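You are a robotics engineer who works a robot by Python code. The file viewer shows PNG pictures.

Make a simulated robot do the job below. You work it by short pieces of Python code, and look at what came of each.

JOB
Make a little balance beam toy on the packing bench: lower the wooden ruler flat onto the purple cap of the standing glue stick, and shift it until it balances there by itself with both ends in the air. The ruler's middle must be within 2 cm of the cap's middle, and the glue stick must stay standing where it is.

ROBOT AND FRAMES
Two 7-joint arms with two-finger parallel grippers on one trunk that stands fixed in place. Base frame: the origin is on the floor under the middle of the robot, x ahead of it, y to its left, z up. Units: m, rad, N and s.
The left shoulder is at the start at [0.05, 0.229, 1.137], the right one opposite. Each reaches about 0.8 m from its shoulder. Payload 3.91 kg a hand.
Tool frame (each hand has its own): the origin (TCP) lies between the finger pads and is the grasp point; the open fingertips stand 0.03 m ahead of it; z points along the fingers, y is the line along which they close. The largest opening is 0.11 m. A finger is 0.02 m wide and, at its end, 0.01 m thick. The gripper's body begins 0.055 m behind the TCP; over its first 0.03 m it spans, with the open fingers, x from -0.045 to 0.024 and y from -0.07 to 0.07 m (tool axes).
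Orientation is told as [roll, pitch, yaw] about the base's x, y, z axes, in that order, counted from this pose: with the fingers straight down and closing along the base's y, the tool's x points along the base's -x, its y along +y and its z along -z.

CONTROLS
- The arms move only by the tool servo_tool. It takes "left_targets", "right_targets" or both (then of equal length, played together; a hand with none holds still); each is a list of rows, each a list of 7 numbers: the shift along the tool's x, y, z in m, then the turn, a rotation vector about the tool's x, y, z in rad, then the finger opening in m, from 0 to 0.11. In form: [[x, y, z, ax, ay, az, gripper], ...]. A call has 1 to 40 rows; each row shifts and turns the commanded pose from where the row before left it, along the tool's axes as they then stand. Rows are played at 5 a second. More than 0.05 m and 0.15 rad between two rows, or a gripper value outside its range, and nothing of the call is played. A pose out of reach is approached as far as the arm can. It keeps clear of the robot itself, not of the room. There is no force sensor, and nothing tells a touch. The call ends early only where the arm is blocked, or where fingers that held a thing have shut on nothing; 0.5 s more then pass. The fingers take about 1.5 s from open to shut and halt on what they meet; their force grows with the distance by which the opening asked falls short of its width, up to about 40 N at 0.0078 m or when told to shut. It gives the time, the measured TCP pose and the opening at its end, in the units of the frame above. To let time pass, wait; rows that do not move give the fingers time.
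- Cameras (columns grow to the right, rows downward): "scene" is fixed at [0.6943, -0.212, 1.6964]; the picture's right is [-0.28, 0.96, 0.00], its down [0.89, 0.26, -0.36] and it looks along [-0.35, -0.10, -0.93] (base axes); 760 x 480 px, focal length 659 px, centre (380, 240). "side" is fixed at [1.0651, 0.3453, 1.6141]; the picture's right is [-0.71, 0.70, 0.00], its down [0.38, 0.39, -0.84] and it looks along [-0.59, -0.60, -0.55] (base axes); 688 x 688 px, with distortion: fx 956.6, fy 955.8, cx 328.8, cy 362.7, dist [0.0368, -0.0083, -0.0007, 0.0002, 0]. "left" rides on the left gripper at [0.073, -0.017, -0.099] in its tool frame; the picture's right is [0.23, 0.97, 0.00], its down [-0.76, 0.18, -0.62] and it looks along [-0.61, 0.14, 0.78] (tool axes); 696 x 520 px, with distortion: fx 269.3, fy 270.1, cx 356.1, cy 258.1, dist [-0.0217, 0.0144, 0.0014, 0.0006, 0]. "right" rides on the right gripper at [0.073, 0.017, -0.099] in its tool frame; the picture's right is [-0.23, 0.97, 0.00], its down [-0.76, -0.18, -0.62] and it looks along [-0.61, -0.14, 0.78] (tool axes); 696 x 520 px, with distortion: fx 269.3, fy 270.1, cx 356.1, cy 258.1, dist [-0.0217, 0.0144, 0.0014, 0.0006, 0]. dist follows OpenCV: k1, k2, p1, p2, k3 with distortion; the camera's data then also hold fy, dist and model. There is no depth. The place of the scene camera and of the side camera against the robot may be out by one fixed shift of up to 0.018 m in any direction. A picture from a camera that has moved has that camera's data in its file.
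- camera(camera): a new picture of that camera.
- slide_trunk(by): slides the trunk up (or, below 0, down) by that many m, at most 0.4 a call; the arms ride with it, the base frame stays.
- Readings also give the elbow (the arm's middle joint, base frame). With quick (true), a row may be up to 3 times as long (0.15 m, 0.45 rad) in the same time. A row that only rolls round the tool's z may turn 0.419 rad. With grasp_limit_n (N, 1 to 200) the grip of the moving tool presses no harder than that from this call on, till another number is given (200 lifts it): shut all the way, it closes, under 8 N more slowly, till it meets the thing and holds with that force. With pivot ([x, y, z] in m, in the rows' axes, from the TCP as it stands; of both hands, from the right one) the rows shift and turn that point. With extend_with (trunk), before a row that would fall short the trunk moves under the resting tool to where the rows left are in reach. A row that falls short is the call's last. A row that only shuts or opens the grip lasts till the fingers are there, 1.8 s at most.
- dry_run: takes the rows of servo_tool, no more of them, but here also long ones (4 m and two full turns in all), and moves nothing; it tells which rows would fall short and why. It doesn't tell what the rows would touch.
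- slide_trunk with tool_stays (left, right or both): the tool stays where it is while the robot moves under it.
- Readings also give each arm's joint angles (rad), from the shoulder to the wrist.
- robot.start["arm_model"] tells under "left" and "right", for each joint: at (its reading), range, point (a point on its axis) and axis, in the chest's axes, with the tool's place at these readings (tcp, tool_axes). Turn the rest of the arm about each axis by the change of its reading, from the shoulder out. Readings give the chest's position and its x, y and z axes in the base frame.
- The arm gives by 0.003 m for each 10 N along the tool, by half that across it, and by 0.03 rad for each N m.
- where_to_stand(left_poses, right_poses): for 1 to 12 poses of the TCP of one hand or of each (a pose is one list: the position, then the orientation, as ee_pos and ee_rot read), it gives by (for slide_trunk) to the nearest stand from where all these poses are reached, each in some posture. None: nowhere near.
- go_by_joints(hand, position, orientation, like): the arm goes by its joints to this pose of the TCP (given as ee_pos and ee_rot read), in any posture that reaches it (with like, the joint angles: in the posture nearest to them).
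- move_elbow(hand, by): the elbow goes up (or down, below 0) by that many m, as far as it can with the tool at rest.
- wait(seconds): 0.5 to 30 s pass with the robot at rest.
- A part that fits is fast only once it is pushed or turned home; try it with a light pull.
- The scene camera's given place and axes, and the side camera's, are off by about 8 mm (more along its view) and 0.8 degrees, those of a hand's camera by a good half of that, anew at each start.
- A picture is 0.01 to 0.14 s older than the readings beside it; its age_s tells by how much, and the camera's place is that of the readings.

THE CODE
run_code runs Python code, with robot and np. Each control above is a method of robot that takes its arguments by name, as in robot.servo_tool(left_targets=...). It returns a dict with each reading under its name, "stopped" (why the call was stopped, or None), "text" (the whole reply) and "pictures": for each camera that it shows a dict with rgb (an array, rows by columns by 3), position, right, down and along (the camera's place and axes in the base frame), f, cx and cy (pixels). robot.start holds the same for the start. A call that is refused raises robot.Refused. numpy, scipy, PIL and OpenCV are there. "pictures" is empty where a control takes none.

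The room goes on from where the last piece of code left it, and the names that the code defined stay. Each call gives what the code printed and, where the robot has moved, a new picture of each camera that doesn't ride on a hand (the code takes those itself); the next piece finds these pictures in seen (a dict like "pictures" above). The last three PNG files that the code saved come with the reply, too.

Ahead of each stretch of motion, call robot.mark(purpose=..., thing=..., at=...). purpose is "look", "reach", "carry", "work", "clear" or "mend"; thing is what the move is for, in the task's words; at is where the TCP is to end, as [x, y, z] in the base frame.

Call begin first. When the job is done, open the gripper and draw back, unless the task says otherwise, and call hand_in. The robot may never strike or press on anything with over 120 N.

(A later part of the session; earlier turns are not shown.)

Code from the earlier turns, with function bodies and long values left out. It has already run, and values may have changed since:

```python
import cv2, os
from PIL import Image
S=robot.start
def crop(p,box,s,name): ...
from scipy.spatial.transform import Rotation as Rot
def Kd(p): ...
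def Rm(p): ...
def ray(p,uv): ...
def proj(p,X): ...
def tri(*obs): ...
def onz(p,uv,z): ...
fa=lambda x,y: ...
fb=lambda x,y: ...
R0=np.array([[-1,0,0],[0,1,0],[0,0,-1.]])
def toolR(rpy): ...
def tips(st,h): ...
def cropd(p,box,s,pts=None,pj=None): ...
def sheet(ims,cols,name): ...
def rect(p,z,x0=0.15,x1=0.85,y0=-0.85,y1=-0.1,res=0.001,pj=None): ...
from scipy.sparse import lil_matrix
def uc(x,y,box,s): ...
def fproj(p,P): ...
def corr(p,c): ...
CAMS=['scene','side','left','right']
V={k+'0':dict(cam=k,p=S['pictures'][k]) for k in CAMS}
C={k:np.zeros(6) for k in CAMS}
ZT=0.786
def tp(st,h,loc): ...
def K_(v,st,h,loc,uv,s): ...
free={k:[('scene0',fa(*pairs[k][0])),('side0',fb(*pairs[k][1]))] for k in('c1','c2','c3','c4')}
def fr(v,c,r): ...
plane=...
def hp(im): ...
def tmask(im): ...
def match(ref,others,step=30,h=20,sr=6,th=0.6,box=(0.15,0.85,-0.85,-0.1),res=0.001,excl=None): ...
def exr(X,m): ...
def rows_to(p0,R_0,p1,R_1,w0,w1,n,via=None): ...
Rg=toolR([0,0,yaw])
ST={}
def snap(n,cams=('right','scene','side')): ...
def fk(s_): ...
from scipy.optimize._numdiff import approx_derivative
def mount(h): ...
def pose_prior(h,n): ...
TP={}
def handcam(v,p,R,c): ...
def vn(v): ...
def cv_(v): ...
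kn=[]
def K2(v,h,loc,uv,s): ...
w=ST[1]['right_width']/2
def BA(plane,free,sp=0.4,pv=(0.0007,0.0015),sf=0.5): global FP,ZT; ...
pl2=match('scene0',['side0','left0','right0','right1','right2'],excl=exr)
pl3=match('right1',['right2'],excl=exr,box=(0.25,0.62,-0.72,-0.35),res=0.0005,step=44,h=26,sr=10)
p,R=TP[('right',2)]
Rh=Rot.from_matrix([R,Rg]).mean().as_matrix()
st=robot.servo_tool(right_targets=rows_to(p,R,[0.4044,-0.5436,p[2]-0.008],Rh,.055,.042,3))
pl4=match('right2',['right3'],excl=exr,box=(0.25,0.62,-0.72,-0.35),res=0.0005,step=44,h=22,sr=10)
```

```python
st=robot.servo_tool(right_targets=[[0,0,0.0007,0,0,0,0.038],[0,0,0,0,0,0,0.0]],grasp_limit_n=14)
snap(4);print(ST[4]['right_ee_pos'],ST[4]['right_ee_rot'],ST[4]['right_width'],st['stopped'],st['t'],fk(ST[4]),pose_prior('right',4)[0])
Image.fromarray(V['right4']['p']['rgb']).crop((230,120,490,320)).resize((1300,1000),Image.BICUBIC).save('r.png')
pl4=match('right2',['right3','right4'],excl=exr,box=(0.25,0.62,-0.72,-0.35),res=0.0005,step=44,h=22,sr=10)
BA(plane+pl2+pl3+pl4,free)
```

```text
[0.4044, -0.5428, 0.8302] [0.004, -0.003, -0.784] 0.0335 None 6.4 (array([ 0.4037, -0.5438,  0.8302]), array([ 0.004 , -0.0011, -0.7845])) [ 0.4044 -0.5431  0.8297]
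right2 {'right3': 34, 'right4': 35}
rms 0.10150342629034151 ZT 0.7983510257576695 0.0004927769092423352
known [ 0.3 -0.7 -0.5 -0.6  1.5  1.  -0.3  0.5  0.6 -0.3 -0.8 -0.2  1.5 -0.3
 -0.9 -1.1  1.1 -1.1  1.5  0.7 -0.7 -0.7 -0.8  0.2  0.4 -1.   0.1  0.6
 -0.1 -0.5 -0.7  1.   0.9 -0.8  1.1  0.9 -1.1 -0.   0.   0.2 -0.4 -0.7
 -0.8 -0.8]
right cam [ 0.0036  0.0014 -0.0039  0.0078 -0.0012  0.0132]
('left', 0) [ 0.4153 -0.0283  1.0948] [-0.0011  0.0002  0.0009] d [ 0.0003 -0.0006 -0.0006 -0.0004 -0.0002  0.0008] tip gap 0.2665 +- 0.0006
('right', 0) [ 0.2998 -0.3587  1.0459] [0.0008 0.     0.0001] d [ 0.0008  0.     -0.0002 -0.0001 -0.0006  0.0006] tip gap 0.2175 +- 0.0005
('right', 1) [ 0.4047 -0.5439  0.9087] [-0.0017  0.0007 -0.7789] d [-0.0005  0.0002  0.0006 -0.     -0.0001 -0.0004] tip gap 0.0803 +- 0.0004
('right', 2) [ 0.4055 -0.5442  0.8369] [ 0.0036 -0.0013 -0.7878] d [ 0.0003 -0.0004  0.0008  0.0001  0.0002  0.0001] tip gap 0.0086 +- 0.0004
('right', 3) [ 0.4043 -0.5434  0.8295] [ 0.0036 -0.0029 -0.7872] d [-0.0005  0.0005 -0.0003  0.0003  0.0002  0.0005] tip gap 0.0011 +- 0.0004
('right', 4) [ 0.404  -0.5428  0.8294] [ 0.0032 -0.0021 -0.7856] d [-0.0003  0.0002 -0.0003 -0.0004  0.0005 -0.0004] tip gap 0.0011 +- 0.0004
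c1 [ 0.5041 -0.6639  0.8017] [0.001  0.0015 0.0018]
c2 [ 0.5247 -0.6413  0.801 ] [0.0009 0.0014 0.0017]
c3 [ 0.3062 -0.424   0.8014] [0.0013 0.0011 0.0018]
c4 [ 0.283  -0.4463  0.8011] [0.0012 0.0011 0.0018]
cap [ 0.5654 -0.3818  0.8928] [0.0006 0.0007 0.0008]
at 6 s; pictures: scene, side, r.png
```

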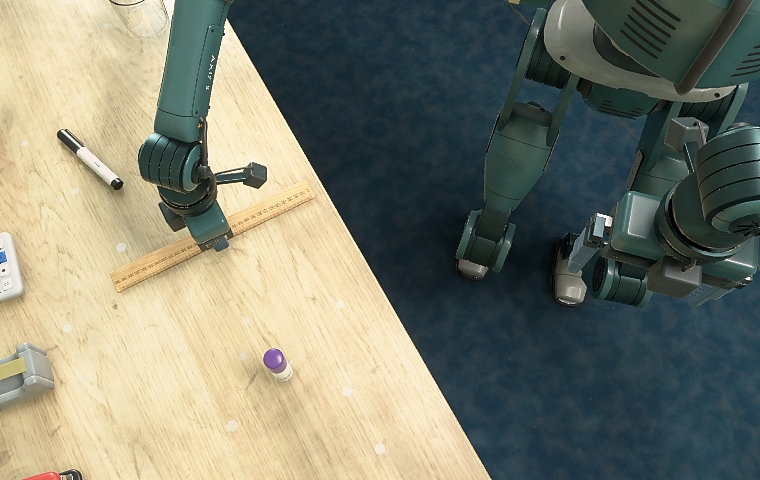

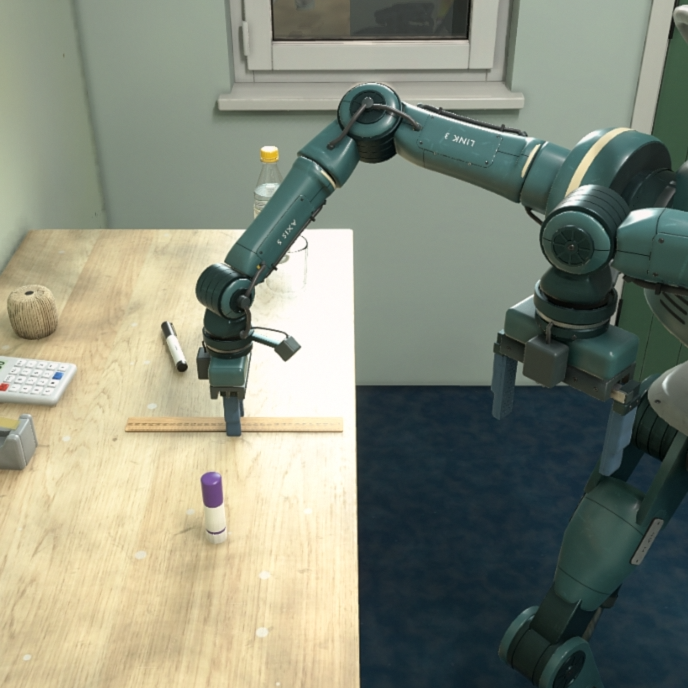

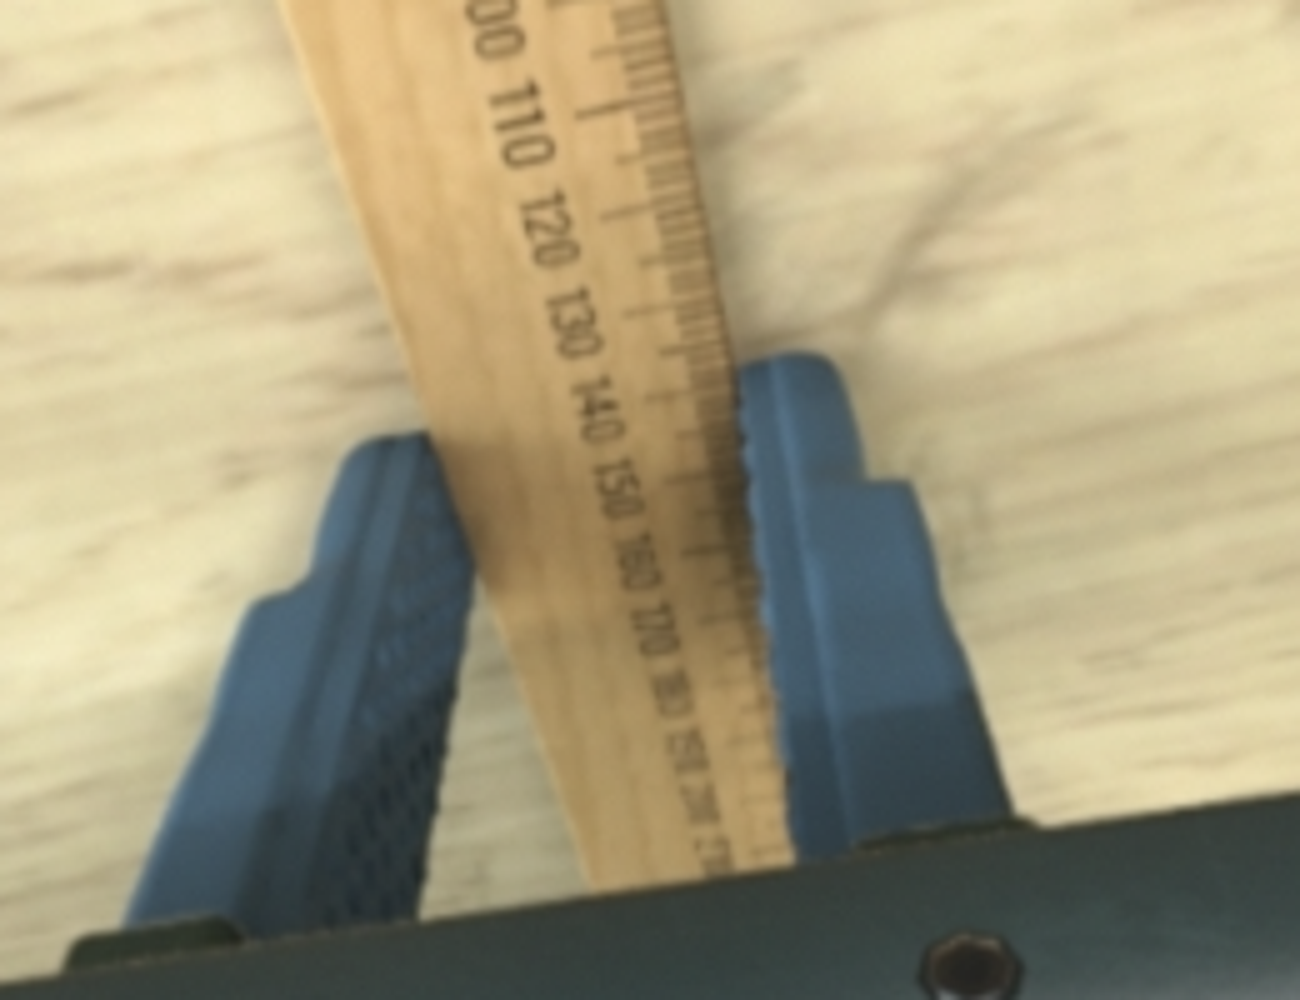

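```python
robot.mark(purpose='carry',thing='wooden ruler',at=[0.5654,-0.3818,0.924])
p,R=TP[('right',4)];R4=R
st=robot.servo_tool(right_targets=rows_to(p,R,p+[0,0,0.022],R,0,0,4))
snap(5);print(ST[5]['right_ee_pos'],ST[5]['right_ee_rot'],ST[5]['right_width'],st['stopped'],st['t'],pose_prior('right',5)[0])
def slip(a,b):
    g=lambda v:cv2.cvtColor(V[v]['p']['rgb'],cv2.COLOR_RGB2GRAY).astype('f4')
    A,B=g(a),g(b);out=[]
    for x,y,h in((312,34,14),(325,90,12),(337,138,10),(349,185,8)):
        m=cv2.matchTemplate(B[y-h-6:y+h+7,x-h-6:x+h+7],A[y-h:y+h+1,x-h:x+h+1],cv2.TM_CCOEFF_NORMED);i,j=np.unravel_index(m[1:-1,1:-1].argmax(),(11,11));i+=1;j+=1
        out.append([j-6+.5*(m[i,j-1]-m[i,j+1])/(m[i,j-1]+m[i,j+1]-2*m[i,j]),i-6+.5*(m[i-1,j]-m[i+1,j])/(m[i-1,j]+m[i+1,j]-2*m[i,j]),m[i,j]])
    return np.array(out).round(2)
print(slip('right4','right5'))
Image.fromarray(V['right5']['p']['rgb']).save('r.png')
```

```text
[0.4031, -0.5436, 0.8509] [0.005, -0.003, -0.784] 0.0334 None 7.4 [ 0.4038 -0.5436  0.8503]
[[ 0.04  0.    1.  ]
 [ 0.04 -0.01  1.  ]
 [-0.01 -0.03  1.  ]
 [ 0.02 -0.02  1.  ]]
at 7 s; pictures: scene, side, r.png
```

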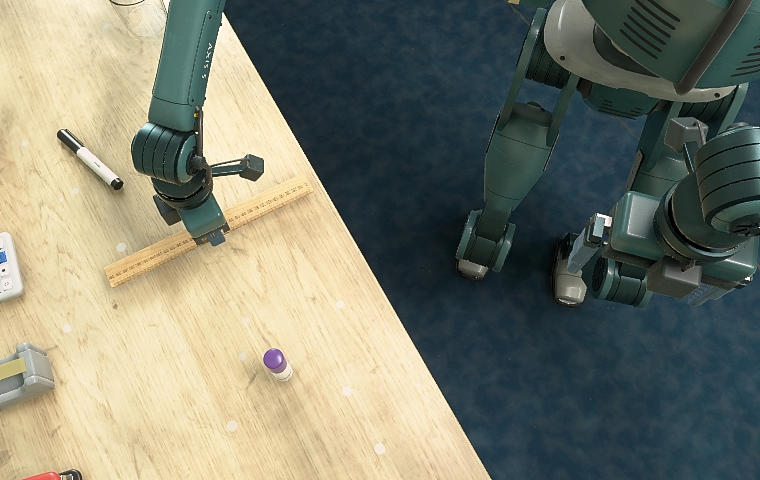

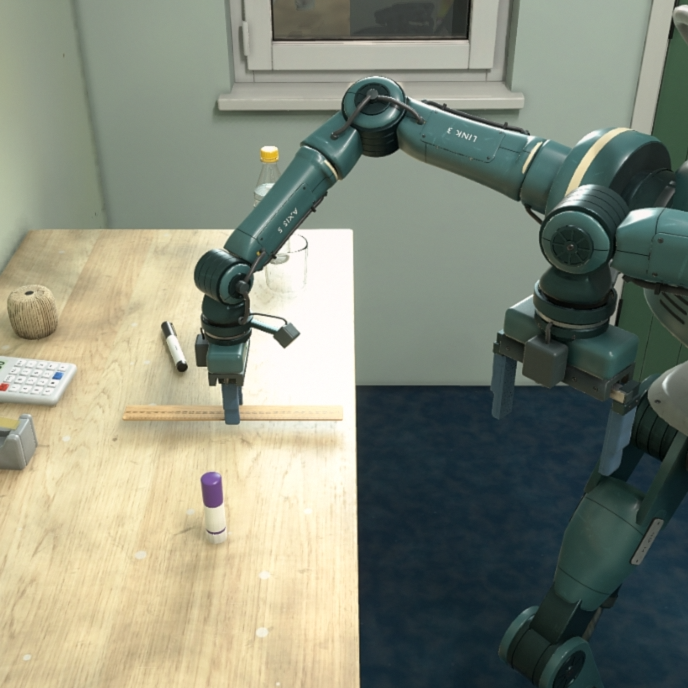

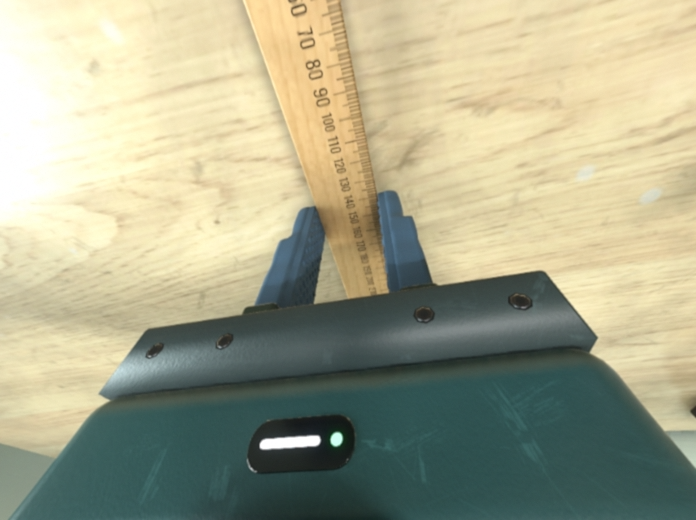

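```python
p,R=pose_prior('right',5)
cap=FP['cap'];d=(cap-p)[:2];d/=np.linalg.norm(d)
tgt=np.array([*(cap[:2]-0.05*d),0.948])
st=robot.servo_tool(right_targets=rows_to(p,R,tgt,R,0,0,13,via=[p+[0,0,.06],tgt-np.r_[d*.11,0]]))
snap(6);print(ST[6]['right_ee_pos'],ST[6]['right_ee_rot'],ST[6]['right_width'],st['stopped'],st['t'],pose_prior('right',6)[0],tgt)
print(slip('right4','right6'))
Image.fromarray(V['right6']['p']['rgb']).save('r.png')
pl2=match('scene0',['side0','left0','right0','right1','right2','right5','right6'],excl=exr)
BA(plane+pl2+pl3+pl4,free)
th=np.linspace(0,2*np.pi,24,endpoint=False)
ring=lambda c,r=0.0127:np.vstack([c,c+r*np.c_[np.cos(th),np.sin(th),0*th]])
cropd(cv_('right6'),(390,80,490,210),8,ring(FP['cap'])).save('a.png')
```

```text
[0.53, -0.4165, 0.9461] [0.004, -0.001, -0.784] 0.0334 None 10.4 [ 0.5304 -0.4171  0.9459] [ 0.5301 -0.4172  0.948 ]
[[ 0.05  0.02  1.  ]
 [ 0.04  0.01  1.  ]
 [-0.01 -0.02  1.  ]
 [ 0.03 -0.01  1.  ]]
scene0 {'side0': 161, 'left0': 37, 'right0': 95, 'right1': 61, 'right2': 27, 'right5': 42, 'right6': 45}
rms 0.12039834027301727 ZT 0.798382346177184 0.0004674085415841112
known [ 0.2 -0.8 -0.5 -0.7  1.5  0.9 -0.3  0.5  0.6 -0.3 -0.8 -0.2  1.5 -0.3
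 -0.8 -1.   1.1 -1.1  1.5  0.7 -0.7 -0.6 -0.8  0.2  0.4 -1.   0.1  0.6
 -0.2 -0.5 -0.7  1.1  0.9 -0.8  1.1  0.9 -1.1 -0.  -0.   0.2 -0.4 -0.7
 -0.9 -0.9]
right cam [ 0.0036  0.0015 -0.004   0.0075 -0.0008  0.0133]
('left', 0) [ 0.4153 -0.0283  1.0948] [-0.0011  0.0002  0.001 ] d [ 0.0003 -0.0006 -0.0006 -0.0004 -0.0002  0.0008] tip gap 0.2664 +- 0.0006
('right', 0) [ 0.2998 -0.3587  1.046 ] [0.0008 0.0001 0.0001] d [ 0.0009  0.0001 -0.0001 -0.0001 -0.0006  0.0007] tip gap 0.2176 +- 0.0005
('right', 1) [ 0.4046 -0.5439  0.9087] [-0.0017  0.0004 -0.7786] d [-0.0005  0.0002  0.0006 -0.0002 -0.0003 -0.0001] tip gap 0.0803 +- 0.0004
('right', 2) [ 0.4054 -0.5442  0.837 ] [ 0.0037 -0.0017 -0.7875] d [ 0.0003 -0.0004  0.0008 -0.0001 -0.0001  0.0003] tip gap 0.0086 +- 0.0004
('right', 3) [ 0.4042 -0.5434  0.8295] [ 0.0037 -0.003  -0.7869] d [-0.0006  0.0005 -0.0003  0.0003  0.0001  0.0007] tip gap 0.0011 +- 0.0004
('right', 4) [ 0.404  -0.5428  0.8295] [ 0.0033 -0.0022 -0.7853] d [-0.0004  0.0002 -0.0002 -0.0004  0.0003 -0.0002] tip gap 0.0011 +- 0.0004
('right', 5) [ 0.404  -0.5436  0.8501] [ 0.0051 -0.0023 -0.7852] d [ 0.0002  0.0001 -0.0002  0.0006  0.0005 -0.0004] tip gap 0.0218 +- 0.0004
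('right', 6) [ 0.5303 -0.4171  0.9459] [ 0.0026 -0.0011 -0.7858] d [-0.     -0.0001 -0.     -0.0002  0.0004 -0.0007] tip gap 0.1175 +- 0.0005
c1 [ 0.5041 -0.6639  0.8018] [0.0009 0.0015 0.0018]
c2 [ 0.5246 -0.6412  0.8011] [0.0009 0.0014 0.0017]
c3 [ 0.3062 -0.424   0.8015] [0.0013 0.0011 0.0018]
c4 [ 0.283  -0.4464  0.8012] [0.0012 0.0011 0.0018]
cap [ 0.5654 -0.3817  0.8929] [0.0005 0.0007 0.0008]
at 10 s; pictures: scene, side, r.png, a.png
```

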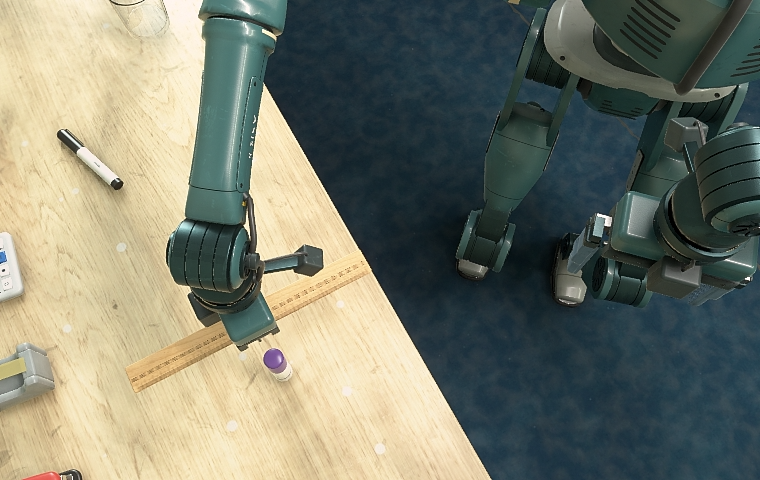

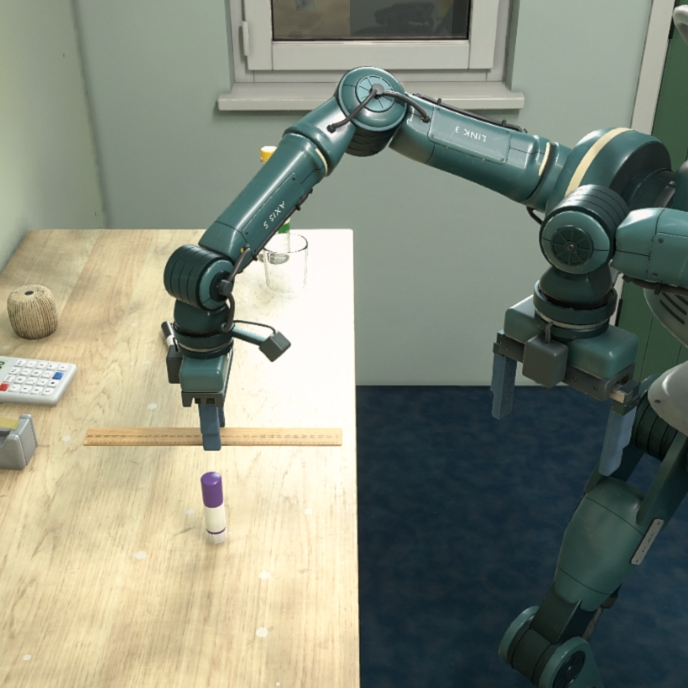

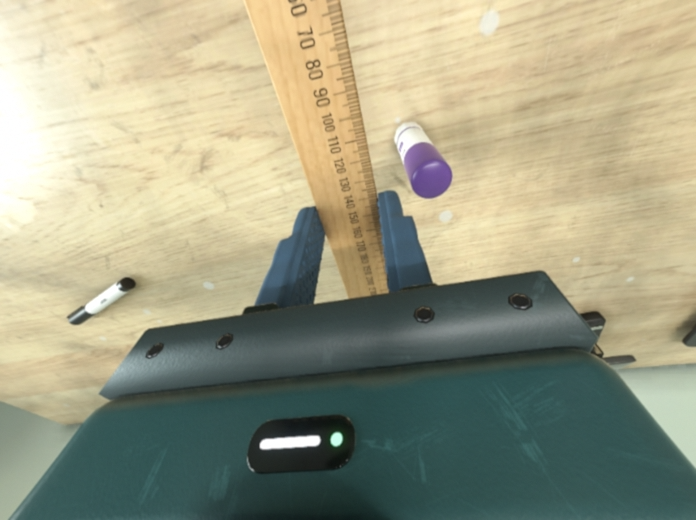

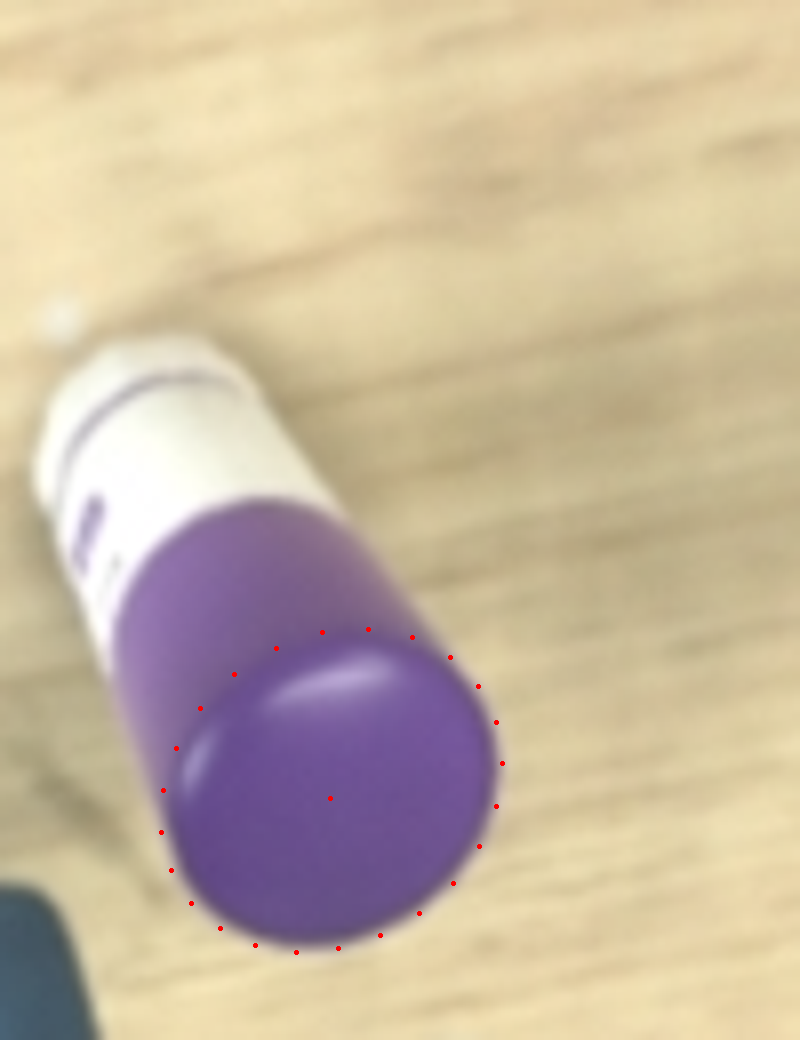

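```python
cen=np.mean([FP[k] for k in('c1','c2','c3','c4')],0);p4,R4=TP[('right',4)]
off=R4.T@(np.array([*cen[:2],ZT])-p4);off[1]=0;print('ruler underside middle in tool',off)
p,R=TP[('right',6)];cap=FP['cap']
goal=cap-R@off;print(goal)
tgt=goal+[0,0,0.0045]
st=robot.servo_tool(right_targets=rows_to(p,R,tgt,R,0,0,8,via=[[tgt[0],tgt[1],p[2]]]))
snap(7);print(ST[7]['right_ee_pos'],ST[7]['right_ee_rot'],ST[7]['right_width'],st['stopped'],st['t'],pose_prior('right',7)[0],tgt)
print(slip('right4','right7'))
Image.fromarray(V['right7']['p']['rgb']).save('r.png')
exc=lambda X,m:np.linalg.norm((X-FP['cap'])[:2])<0.03+m
pl5=match('right6',['right7'],excl=exc,box=(0.3,0.85,-0.7,-0.1),res=0.0008)
BA(plane+pl2+pl3+pl4+pl5,free)
p,R=TP[('right',7)];print('ruler middle - cap',p+R@off-FP['cap'])
cropd(cv_('side7'),(60,420,360,560),4).save('a.png')
```

```text
ruler underside middle in tool [-0.001   0.      0.0311]
[ 0.5646 -0.381   0.924 ]
[0.5629, -0.3805, 0.9288] [0.004, -0.003, -0.784] 0.0334 None 12.3 [ 0.5635 -0.3817  0.9285] [ 0.5646 -0.381   0.9285]
[[ 0.05  0.02  1.  ]
 [ 0.04  0.01  1.  ]
 [-0.   -0.01  1.  ]
 [ 0.03  0.01  1.  ]]
right6 {'right7': 111}
rms 0.10856160009499716 ZT 0.798375911738329 0.00046019620584446236
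known [ 0.3 -0.7 -0.5 -0.7  1.5  0.9 -0.3  0.3  0.6 -0.3 -0.7 -0.2  1.6 -0.3
 -0.8 -1.1  1.1 -1.1  1.5  0.7 -0.7 -0.7 -0.8  0.2  0.4 -1.   0.1  0.6
 -0.1 -0.5 -0.7  1.   0.9 -0.7  1.2  0.9 -1.1 -0.  -0.   0.3 -0.4 -0.7
 -0.8 -0.8]
right cam [ 0.0037  0.0015 -0.004   0.0075 -0.0005  0.0129]
('left', 0) [ 0.4155 -0.0284  1.0948] [-0.0011  0.0002  0.0009] d [ 0.0005 -0.0007 -0.0006 -0.0004 -0.0002  0.0007] tip gap 0.2664 +- 0.0006
('right', 0) [ 0.2999 -0.3587  1.046 ] [ 0.0009 -0.0001  0.0001] d [ 0.0009  0.     -0.0001 -0.     -0.0007  0.0007] tip gap 0.2176 +- 0.0005
('right', 1) [ 0.4047 -0.544   0.9087] [-0.0017  0.0004 -0.7787] d [-0.0005  0.0001  0.0006 -0.0002 -0.0003 -0.0001] tip gap 0.0803 +- 0.0004
('right', 2) [ 0.4054 -0.5442  0.837 ] [ 0.0037 -0.0017 -0.7876] d [ 0.0003 -0.0005  0.0008 -0.0001 -0.0002  0.0003] tip gap 0.0086 +- 0.0004
('right', 3) [ 0.4043 -0.5435  0.8295] [ 0.0037 -0.0031 -0.787 ] d [-0.0006  0.0004 -0.0003  0.0003  0.      0.0007] tip gap 0.0011 +- 0.0004
('right', 4) [ 0.404  -0.5429  0.8295] [ 0.0033 -0.0022 -0.7854] d [-0.0004  0.0001 -0.0002 -0.0004  0.0003 -0.0003] tip gap 0.0011 +- 0.0004
('right', 5) [ 0.404  -0.5437  0.8501] [ 0.0051 -0.0024 -0.7853] d [ 0.0002 -0.     -0.0002  0.0006  0.0004 -0.0004] tip gap 0.0218 +- 0.0004
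('right', 6) [ 0.5304 -0.4173  0.9459] [ 0.0027 -0.0011 -0.786 ] d [ 0.0001 -0.0003 -0.     -0.0002  0.0003 -0.0009] tip gap 0.1175 +- 0.0005
('right', 7) [ 0.563  -0.3809  0.9284] [ 0.0036 -0.0007 -0.7856] d [-0.0005  0.0007 -0.      0.0001  0.0004  0.0004] tip gap 0.1001 +- 0.0005
c1 [ 0.504  -0.6641  0.8018] [0.0009 0.0015 0.0018]
c2 [ 0.5246 -0.6414  0.8011] [0.0009 0.0014 0.0017]
c3 [ 0.3062 -0.424   0.8015] [0.0013 0.0011 0.0018]
c4 [ 0.2831 -0.4464  0.8012] [0.0012 0.0011 0.0018]
cap [ 0.5655 -0.3819  0.8929] [0.0005 0.0006 0.0008]
ruler middle - cap [-0.0017  0.0003  0.0045]
at 12 s; pictures: scene, side, r.png, a.png
```

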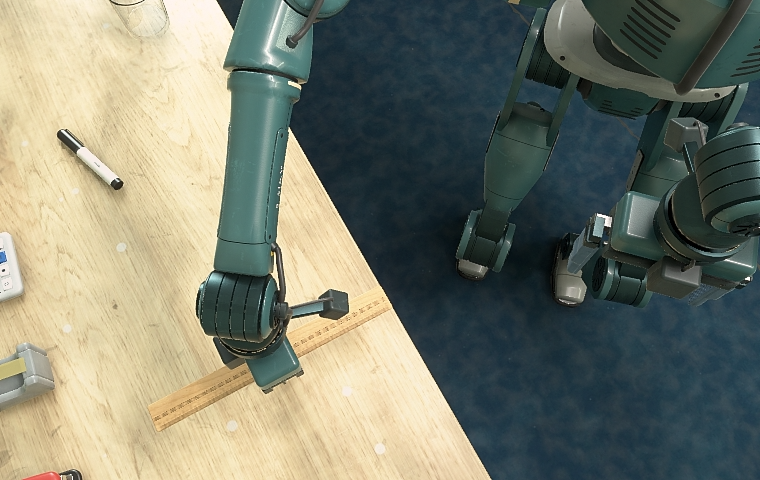

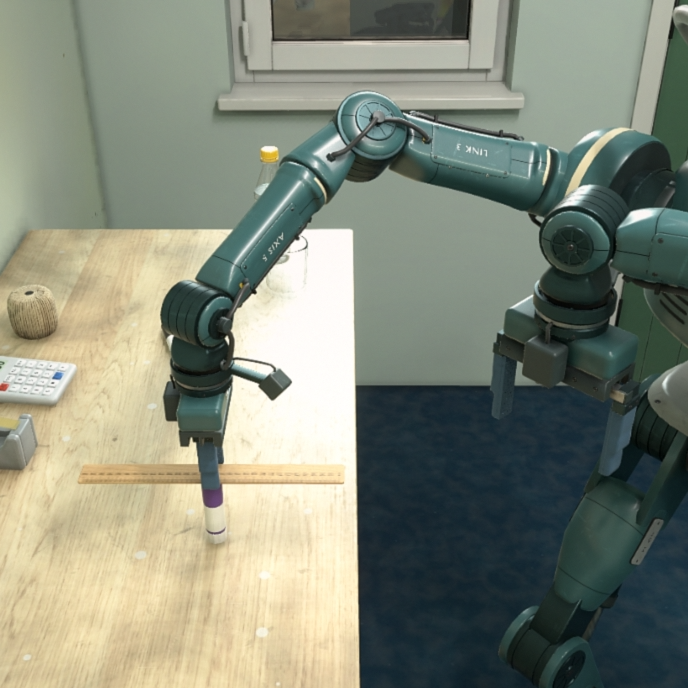

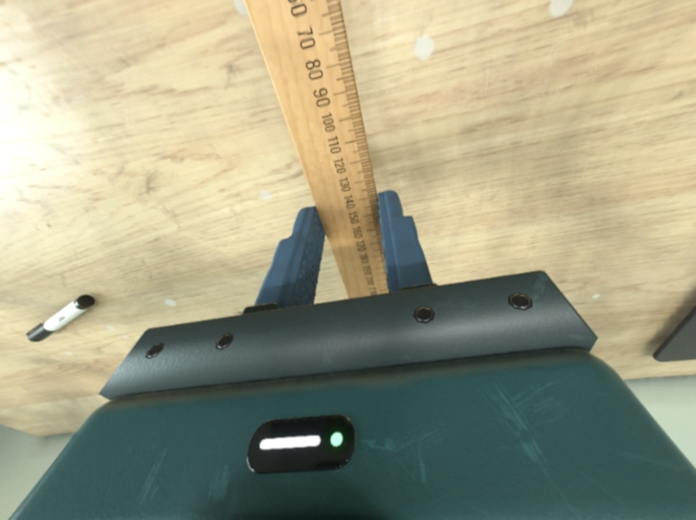

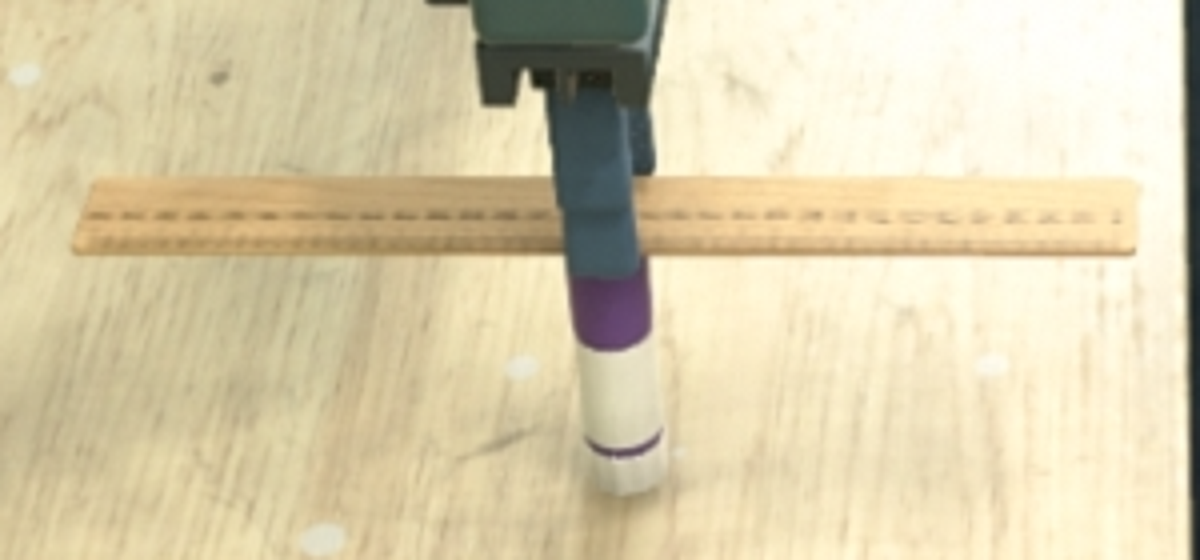

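```python
p,R=TP[('right',7)];e=p+R@off-FP['cap']
tgt=p-e
st=robot.servo_tool(right_targets=rows_to(p,R,tgt,R,0,0,5,via=[[tgt[0],tgt[1],p[2]-0.001],[tgt[0],tgt[1],p[2]-0.003]]))
snap(8);print(ST[8]['right_ee_pos'],ST[8]['right_ee_rot'],ST[8]['right_width'],st['stopped'],st['t'],pose_prior('right',8)[0],tgt)
print(slip('right7','right8'))
pl5=match('right6',['right7','right8'],excl=exc,box=(0.3,0.85,-0.7,-0.1),res=0.0008)
BA(plane+pl2+pl3+pl4+pl5,free)
p,R=TP[('right',8)];print('ruler middle - cap',p+R@off-FP['cap'])
sheet([cropd(cv_(k),(180,450,255,555),6,ring(FP['cap'])) for k in('side6','side7','side8')],3,'a.png')
```

```text
[0.5646, -0.381, 0.9275] [0.005, -0.003, -0.784] 0.0334 None 13.4 [ 0.5652 -0.3806  0.9271] [ 0.5647 -0.3813  0.924 ]
[[-0.   -0.01  1.  ]
 [-0.    0.01  1.  ]
 [-0.01 -0.01  1.  ]
 [ 0.02 -0.01  1.  ]]
right6 {'right7': 111, 'right8': 107}
rms 0.10746262042853826 ZT 0.7984116759199118 0.00045495405755269284
known [ 0.3 -0.7 -0.5 -0.7  1.5  0.9 -0.4  0.3  0.6 -0.3 -0.7 -0.2  1.6 -0.3
 -0.8 -1.1  1.1 -1.1  1.5  0.7 -0.7 -0.7 -0.8  0.2  0.4 -1.   0.1  0.6
 -0.1 -0.5 -0.7  1.   0.9 -0.7  1.2  1.  -1.1 -0.  -0.   0.2 -0.4 -0.7
 -0.8 -0.9]
right cam [ 0.0036  0.0015 -0.0039  0.0074 -0.0005  0.0128]
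('left', 0) [ 0.4155 -0.0283  1.0949] [-0.0011  0.0002  0.0009] d [ 0.0005 -0.0006 -0.0006 -0.0004 -0.0002  0.0007] tip gap 0.2665 +- 0.0006
('right', 0) [ 0.2999 -0.3587  1.0461] [ 0.0008 -0.0002  0.0002] d [ 0.0009  0.0001  0.     -0.0001 -0.0008  0.0007] tip gap 0.2177 +- 0.0005
('right', 1) [ 0.4047 -0.544   0.9088] [-0.0017  0.0003 -0.7787] d [-0.0005  0.0001  0.0007 -0.0003 -0.0004 -0.0001] tip gap 0.0804 +- 0.0004
('right', 2) [ 0.4055 -0.5442  0.8371] [ 0.0037 -0.0017 -0.7876] d [ 0.0003 -0.0005  0.0009 -0.0002 -0.0002  0.0003] tip gap 0.0086 +- 0.0004
('right', 3) [ 0.4043 -0.5435  0.8296] [ 0.0037 -0.0031 -0.787 ] d [-0.0005  0.0004 -0.0002  0.0003  0.      0.0007] tip gap 0.0012 +- 0.0004
('right', 4) [ 0.404  -0.5429  0.8295] [ 0.0033 -0.0022 -0.7854] d [-0.0003  0.0001 -0.0002 -0.0005  0.0003 -0.0003] tip gap 0.0011 +- 0.0004
('right', 5) [ 0.4041 -0.5437  0.8502] [ 0.0051 -0.0024 -0.7852] d [ 0.0002 -0.     -0.0001  0.0006  0.0004 -0.0004] tip gap 0.0218 +- 0.0004
('right', 6) [ 0.5305 -0.4173  0.9461] [ 0.0029 -0.0013 -0.7859] d [ 0.0001 -0.0002  0.0002 -0.0002  0.0001 -0.0008] tip gap 0.1177 +- 0.0005
('right', 7) [ 0.563  -0.3809  0.9286] [ 0.0038 -0.0009 -0.7855] d [-0.0004  0.0008  0.0002  0.0001  0.0002  0.0005] tip gap 0.1002 +- 0.0005
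('right', 8) [ 0.5649 -0.3808  0.9262] [ 0.0048 -0.0011 -0.7854] d [-0.0003 -0.0002 -0.0009  0.0003  0.0005 -0.0002] tip gap 0.0978 +- 0.0005
c1 [ 0.5041 -0.6641  0.8018] [0.0009 0.0015 0.0018]
c2 [ 0.5246 -0.6415  0.8011] [0.0009 0.0014 0.0017]
c3 [ 0.3063 -0.424   0.8016] [0.0013 0.0011 0.0018]
c4 [ 0.2831 -0.4463  0.8012] [0.0012 0.0011 0.0018]
cap [ 0.5655 -0.3819  0.8929] [0.0005 0.0006 0.0008]
ruler middle - cap [0.0002 0.0005 0.0022]
at 13 s; pictures: scene, side, a.png
```

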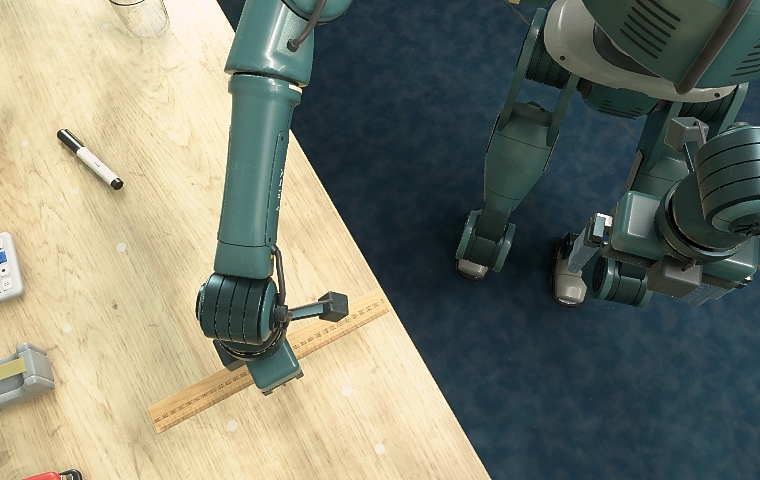

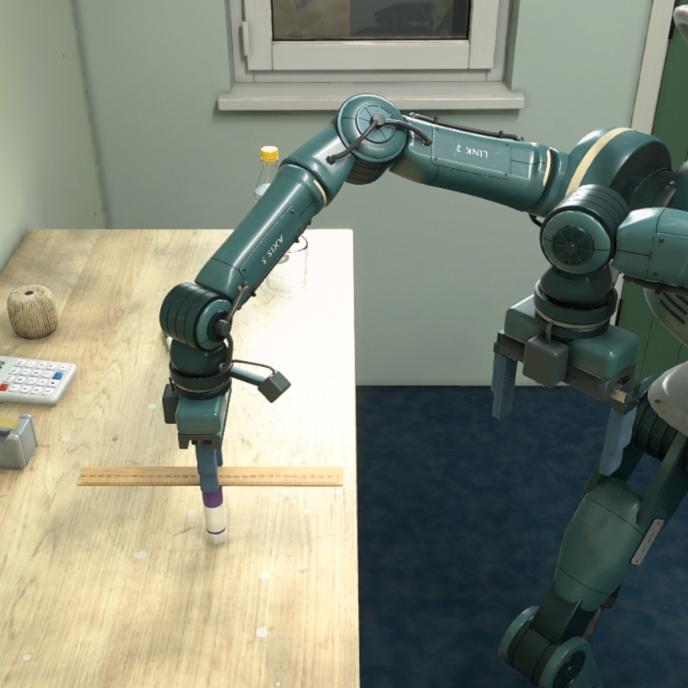

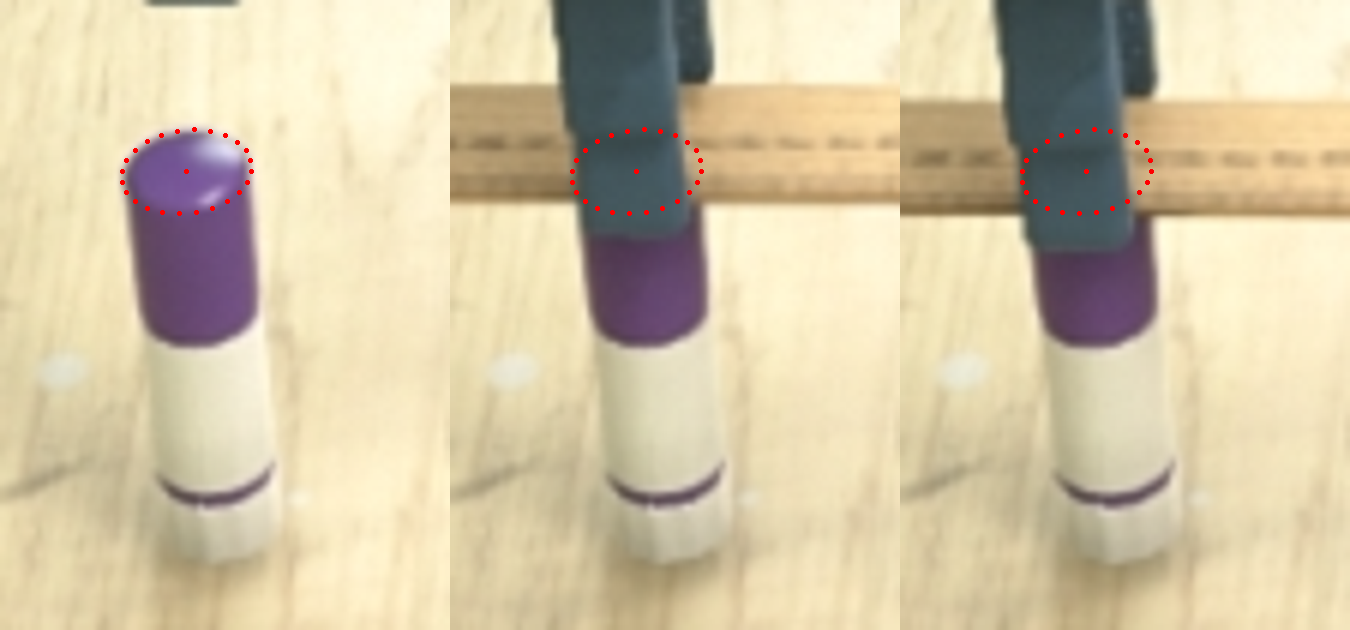

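```python
snap(8,cams=('left',))
def ecc(a,b,box,mode=cv2.MOTION_TRANSLATION):
    g=lambda v:cv2.cvtColor(V[v]['p']['rgb'],cv2.COLOR_RGB2GRAY).astype('f4')
    A=cv2.GaussianBlur(g(a),(0,0),1);B=cv2.GaussianBlur(g(b),(0,0),1);gy,gx=np.gradient((A+B)/2);s=np.s_[box[1]:box[3],box[0]:box[2]]
    M=np.c_[gx[s].ravel(),gy[s].ravel(),A[s].ravel(),np.ones(A[s].size)]
    return np.linalg.lstsq(M,(A-B)[s].ravel(),rcond=None)[0][:2]
for a,b in(('side0','side6'),('side6','side7'),('side7','side8')):print(a,b,ecc(a,b,(198,496,230,514)),ecc(a,b,(160,320,190,375)))
for a,b in(('right4','right5'),('right5','right6'),('right6','right7'),('right7','right8')):print(a,b,ecc(a,b,(338,185,372,235)),ecc(a,b,(355,250,380,288)),ecc(a,b,(290,10,335,90)),ecc(a,b,(405,300,440,330)))
for n in(6,7,8):print(ST[n]['right_joint angles'],ST[n]['chest position'],fk(ST[n]))
TP[('left',8)]=TP[('left',0)]
p,R=TP[('right',8)]
edge=np.array([p+R@(off+[x,y,0]) for x in np.linspace(-.06,.06,13) for y in(-.0168,.0168)])
sheet([cropd(cv_('left0'),(10,150,120,220),10,ring(FP['cap'],.0123)),cropd(cv_('left8'),(10,150,120,220),10,np.vstack([edge,ring(FP['cap'],.0123)]))],1,'a.png')
```

```text
side0 side6 [-0.1019 -0.1534] [0.4457 0.1666]
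side6 side7 [0.0424 0.1557] [ 0.965  -1.1966]
side7 side8 [-0.1108  0.1403] [-0.7857  1.3938]
right4 right5 [-0.0496 -0.0162] [-0.0271  0.076 ] [0.0478 0.0053] [ 0.0056 -0.0574]
right5 right6 [-0.1032 -0.2615] [ 0.0689 -0.0483] [0.005  0.0175] [-0.3289 -0.0115]
right6 right7 [ 0.018  -0.0158] [ 0.0777 -0.0023] [-0.0001 -0.0001] [ 0.0418 -0.0051]
right7 right8 [ 0.0147 -0.0196] [-0.0231  0.0058] [ 0.0044 -0.0007] [0.0089 0.0035]
[-0.99, 2.368, 0.504, 1.267, -0.941, 1.152, -2.224] [0.0006, -0.0012, 1.1374] (array([ 0.5305, -0.419 ,  0.9476]), array([ 0.0023, -0.0009, -0.7857]))
[-1.115, 2.492, 0.562, 1.145, -0.885, 1.136, -2.204] [0.0007, -0.0012, 1.1374] (array([ 0.5632, -0.3825,  0.9299]), array([ 0.0035, -0.0011, -0.7873]))
[-1.127, 2.498, 0.565, 1.131, -0.88, 1.134, -2.211] [0.0003, -0.001, 1.1375] (array([ 0.565 , -0.3819,  0.9273]), array([ 0.0047, -0.0007, -0.7858]))
at 13 s; pictures: a.png
```

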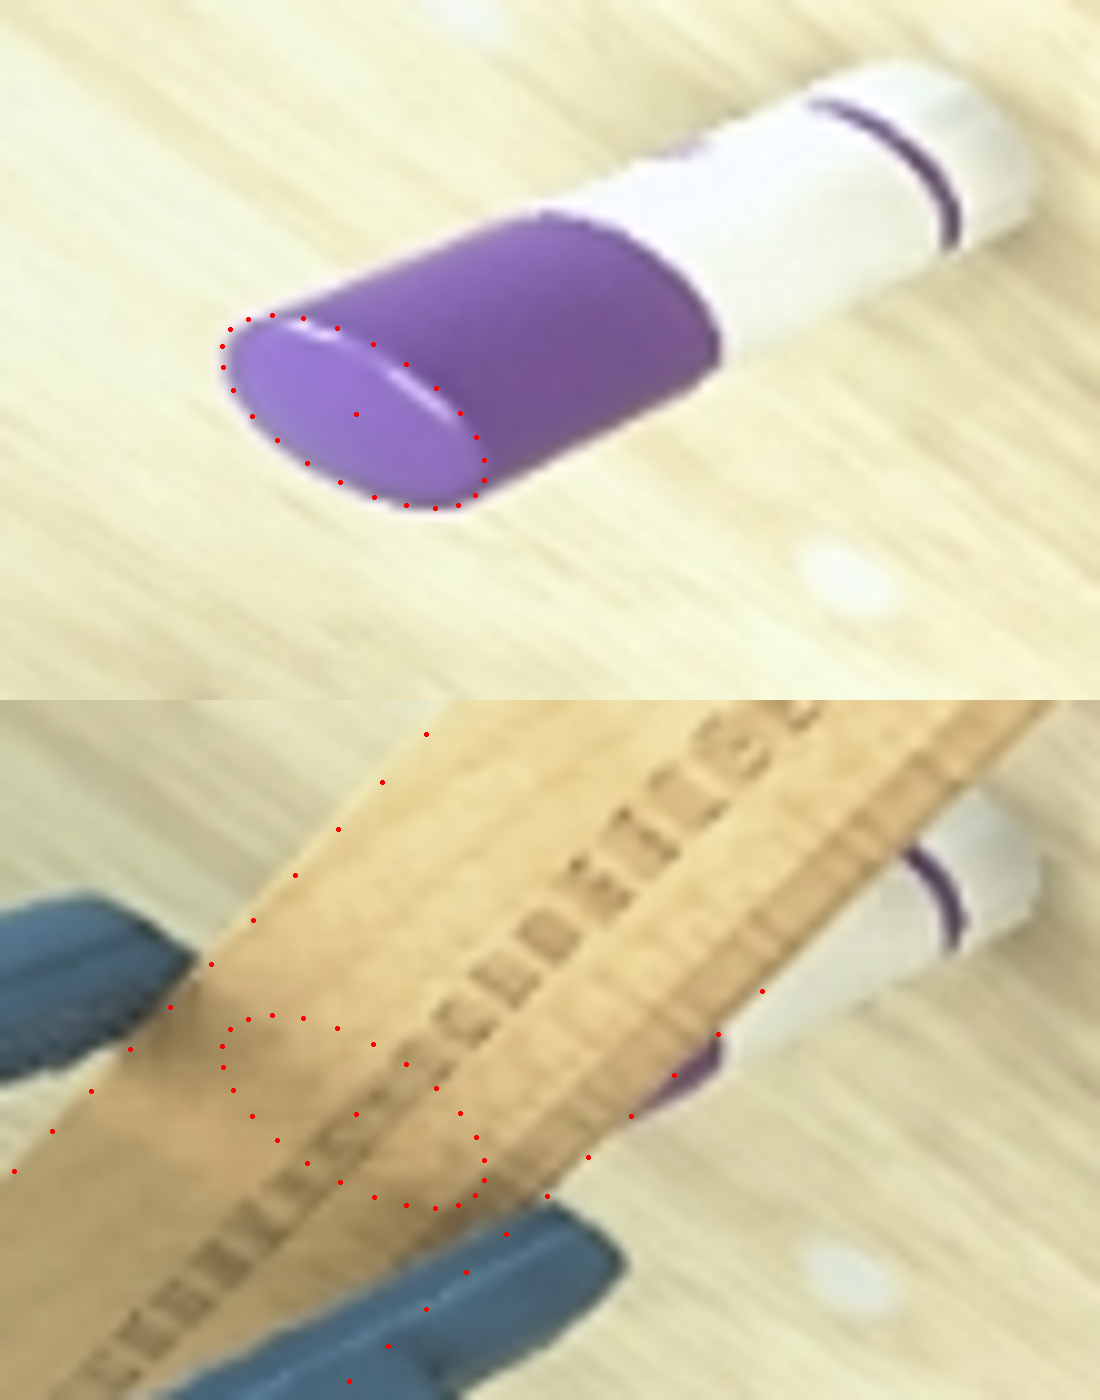

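```python
p,R=TP[('right',8)]
st=robot.servo_tool(right_targets=rows_to(p,R,p+[0,0,-0.0018],R,0,0,3))
snap(9);print(ST[9]['right_ee_pos'],ST[9]['right_ee_rot'],ST[9]['right_width'],st['stopped'],st['t'],pose_prior('right',9)[0],ST[9]['right_joint angles'],fk(ST[9]))
print(slip('right8','right9'),ecc('right8','right9',(290,10,335,90)),ecc('side8','side9',(198,498,230,514)))
pl5=match('right6',['right7','right8','right9'],excl=exc,box=(0.3,0.85,-0.7,-0.1),res=0.0008)
import io,contextlib
with contextlib.redirect_stdout(io.StringIO()):BA(plane+pl2+pl3+pl4+pl5,free)
for n in(8,9):
    p,R=TP[('right',n)];print('ruler middle - cap',p+R@off-FP['cap'],Rot.from_matrix(R@R0.T).as_euler('xyz'))
sheet([cropd(cv_(k),(180,450,255,555),6,ring(FP['cap'])) for k in('side8','side9')],2,'a.png')
```

```text
[0.5648, -0.3806, 0.9275] [0.005, -0.005, -0.784] 0.0334 None 14.1 [ 0.5654 -0.3802  0.9271] [-1.129, 2.499, 0.565, 1.129, -0.881, 1.133, -2.211] (array([ 0.5652, -0.3821,  0.9267]), array([ 0.0039, -0.0022, -0.7859]))
[[-0.   -0.01  1.  ]
 [-0.    0.01  1.  ]
 [-0.01  0.    1.  ]
 [ 0.02  0.01  1.  ]] [-0.0199  0.0044] [0.0299 0.1398]
right6 {'right7': 112, 'right8': 107, 'right9': 91}
ruler middle - cap [0.0002 0.0005 0.0023] [ 0.005  -0.0013 -0.7853]
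ruler middle - cap [0.0003 0.0008 0.0022] [ 0.0044 -0.0027 -0.7853]
at 14 s; pictures: scene, side, a.png
```

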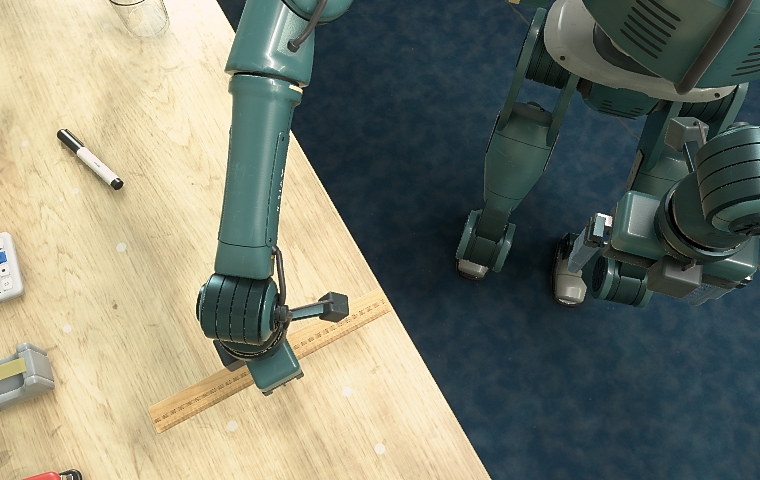

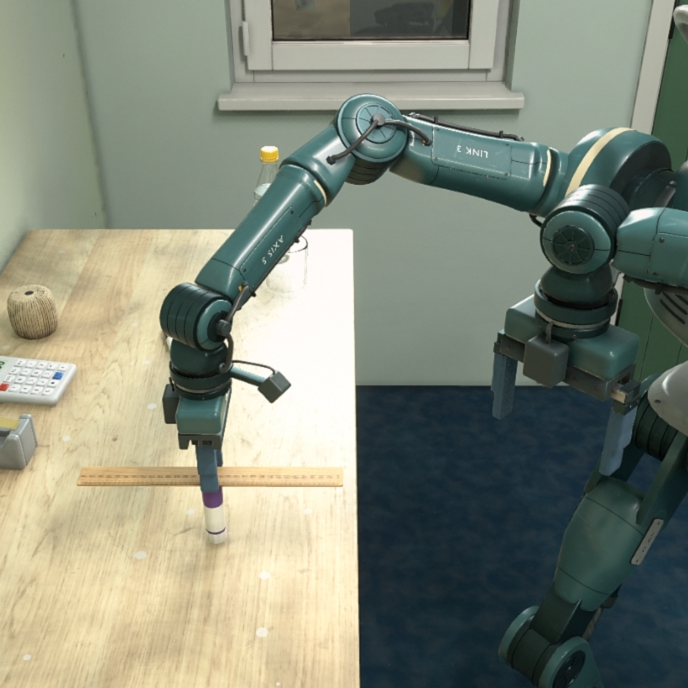

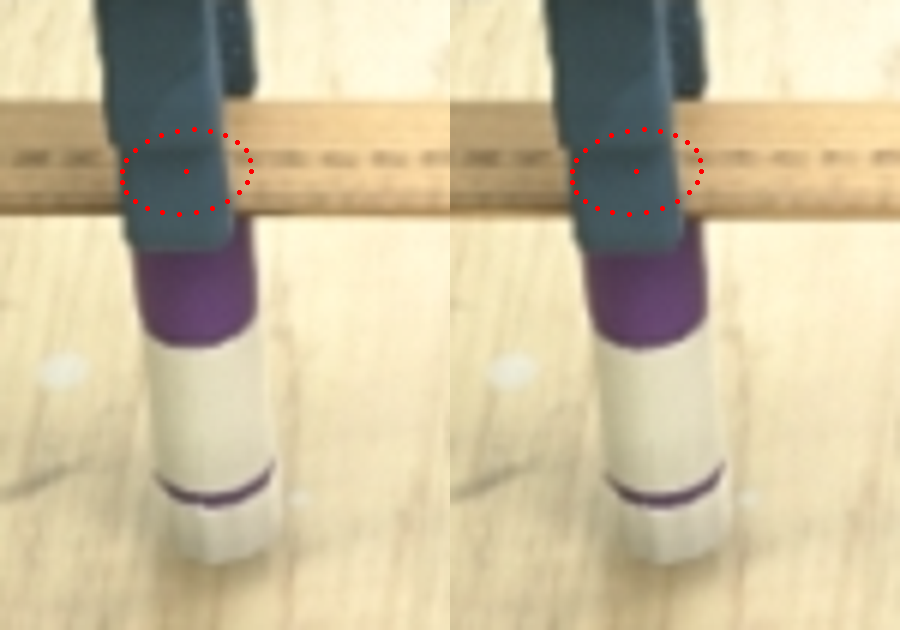

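```python
p,R=TP[('right',9)]
robot.mark(purpose='clear',thing='wooden ruler',at=[float(p[0]),float(p[1]),float(p[2])])
st=robot.servo_tool(right_targets=rows_to(p,R,p+[0,0,0.003],R,0,0,3))
print(st['right_ee_pos'],st['right_ee_rot'],fk(st))
if st['right_ee_pos'][2]<0.9287:
    st=robot.servo_tool(right_targets=[[0,0,0,0,0,0,0.039],[0,0,0,0,0,0,0.039],[0,0,0,0,0,0,0.039]])
snap(10);print(ST[10]['right_ee_pos'],ST[10]['right_ee_rot'],ST[10]['right_width'],st['stopped'],st['t'],fk(ST[10]))
print(slip('right9','right10'))
Image.fromarray(V['right10']['p']['rgb']).save('r.png')
cropd(cv_('side10'),(60,420,360,560),4).save('a.png')
```

```text
[0.5645, -0.381, 0.9275] [0.004, -0.003, -0.784] (array([ 0.5649, -0.3819,  0.9271]), array([ 0.0033, -0.001 , -0.7843]))
[0.5643, -0.3812, 0.9268] [0.004, -0.003, -0.784] 0.0393 None 15.8 (array([ 0.5656, -0.3826,  0.9266]), array([ 0.0048, -0.0012, -0.7852]))
[[ 0.88 -3.64  0.96]
 [ 0.96 -2.56  0.95]
 [ 1.08 -1.73  0.96]
 [ 0.87 -1.07  0.98]]
at 16 s; pictures: scene, side, r.png, a.png
```

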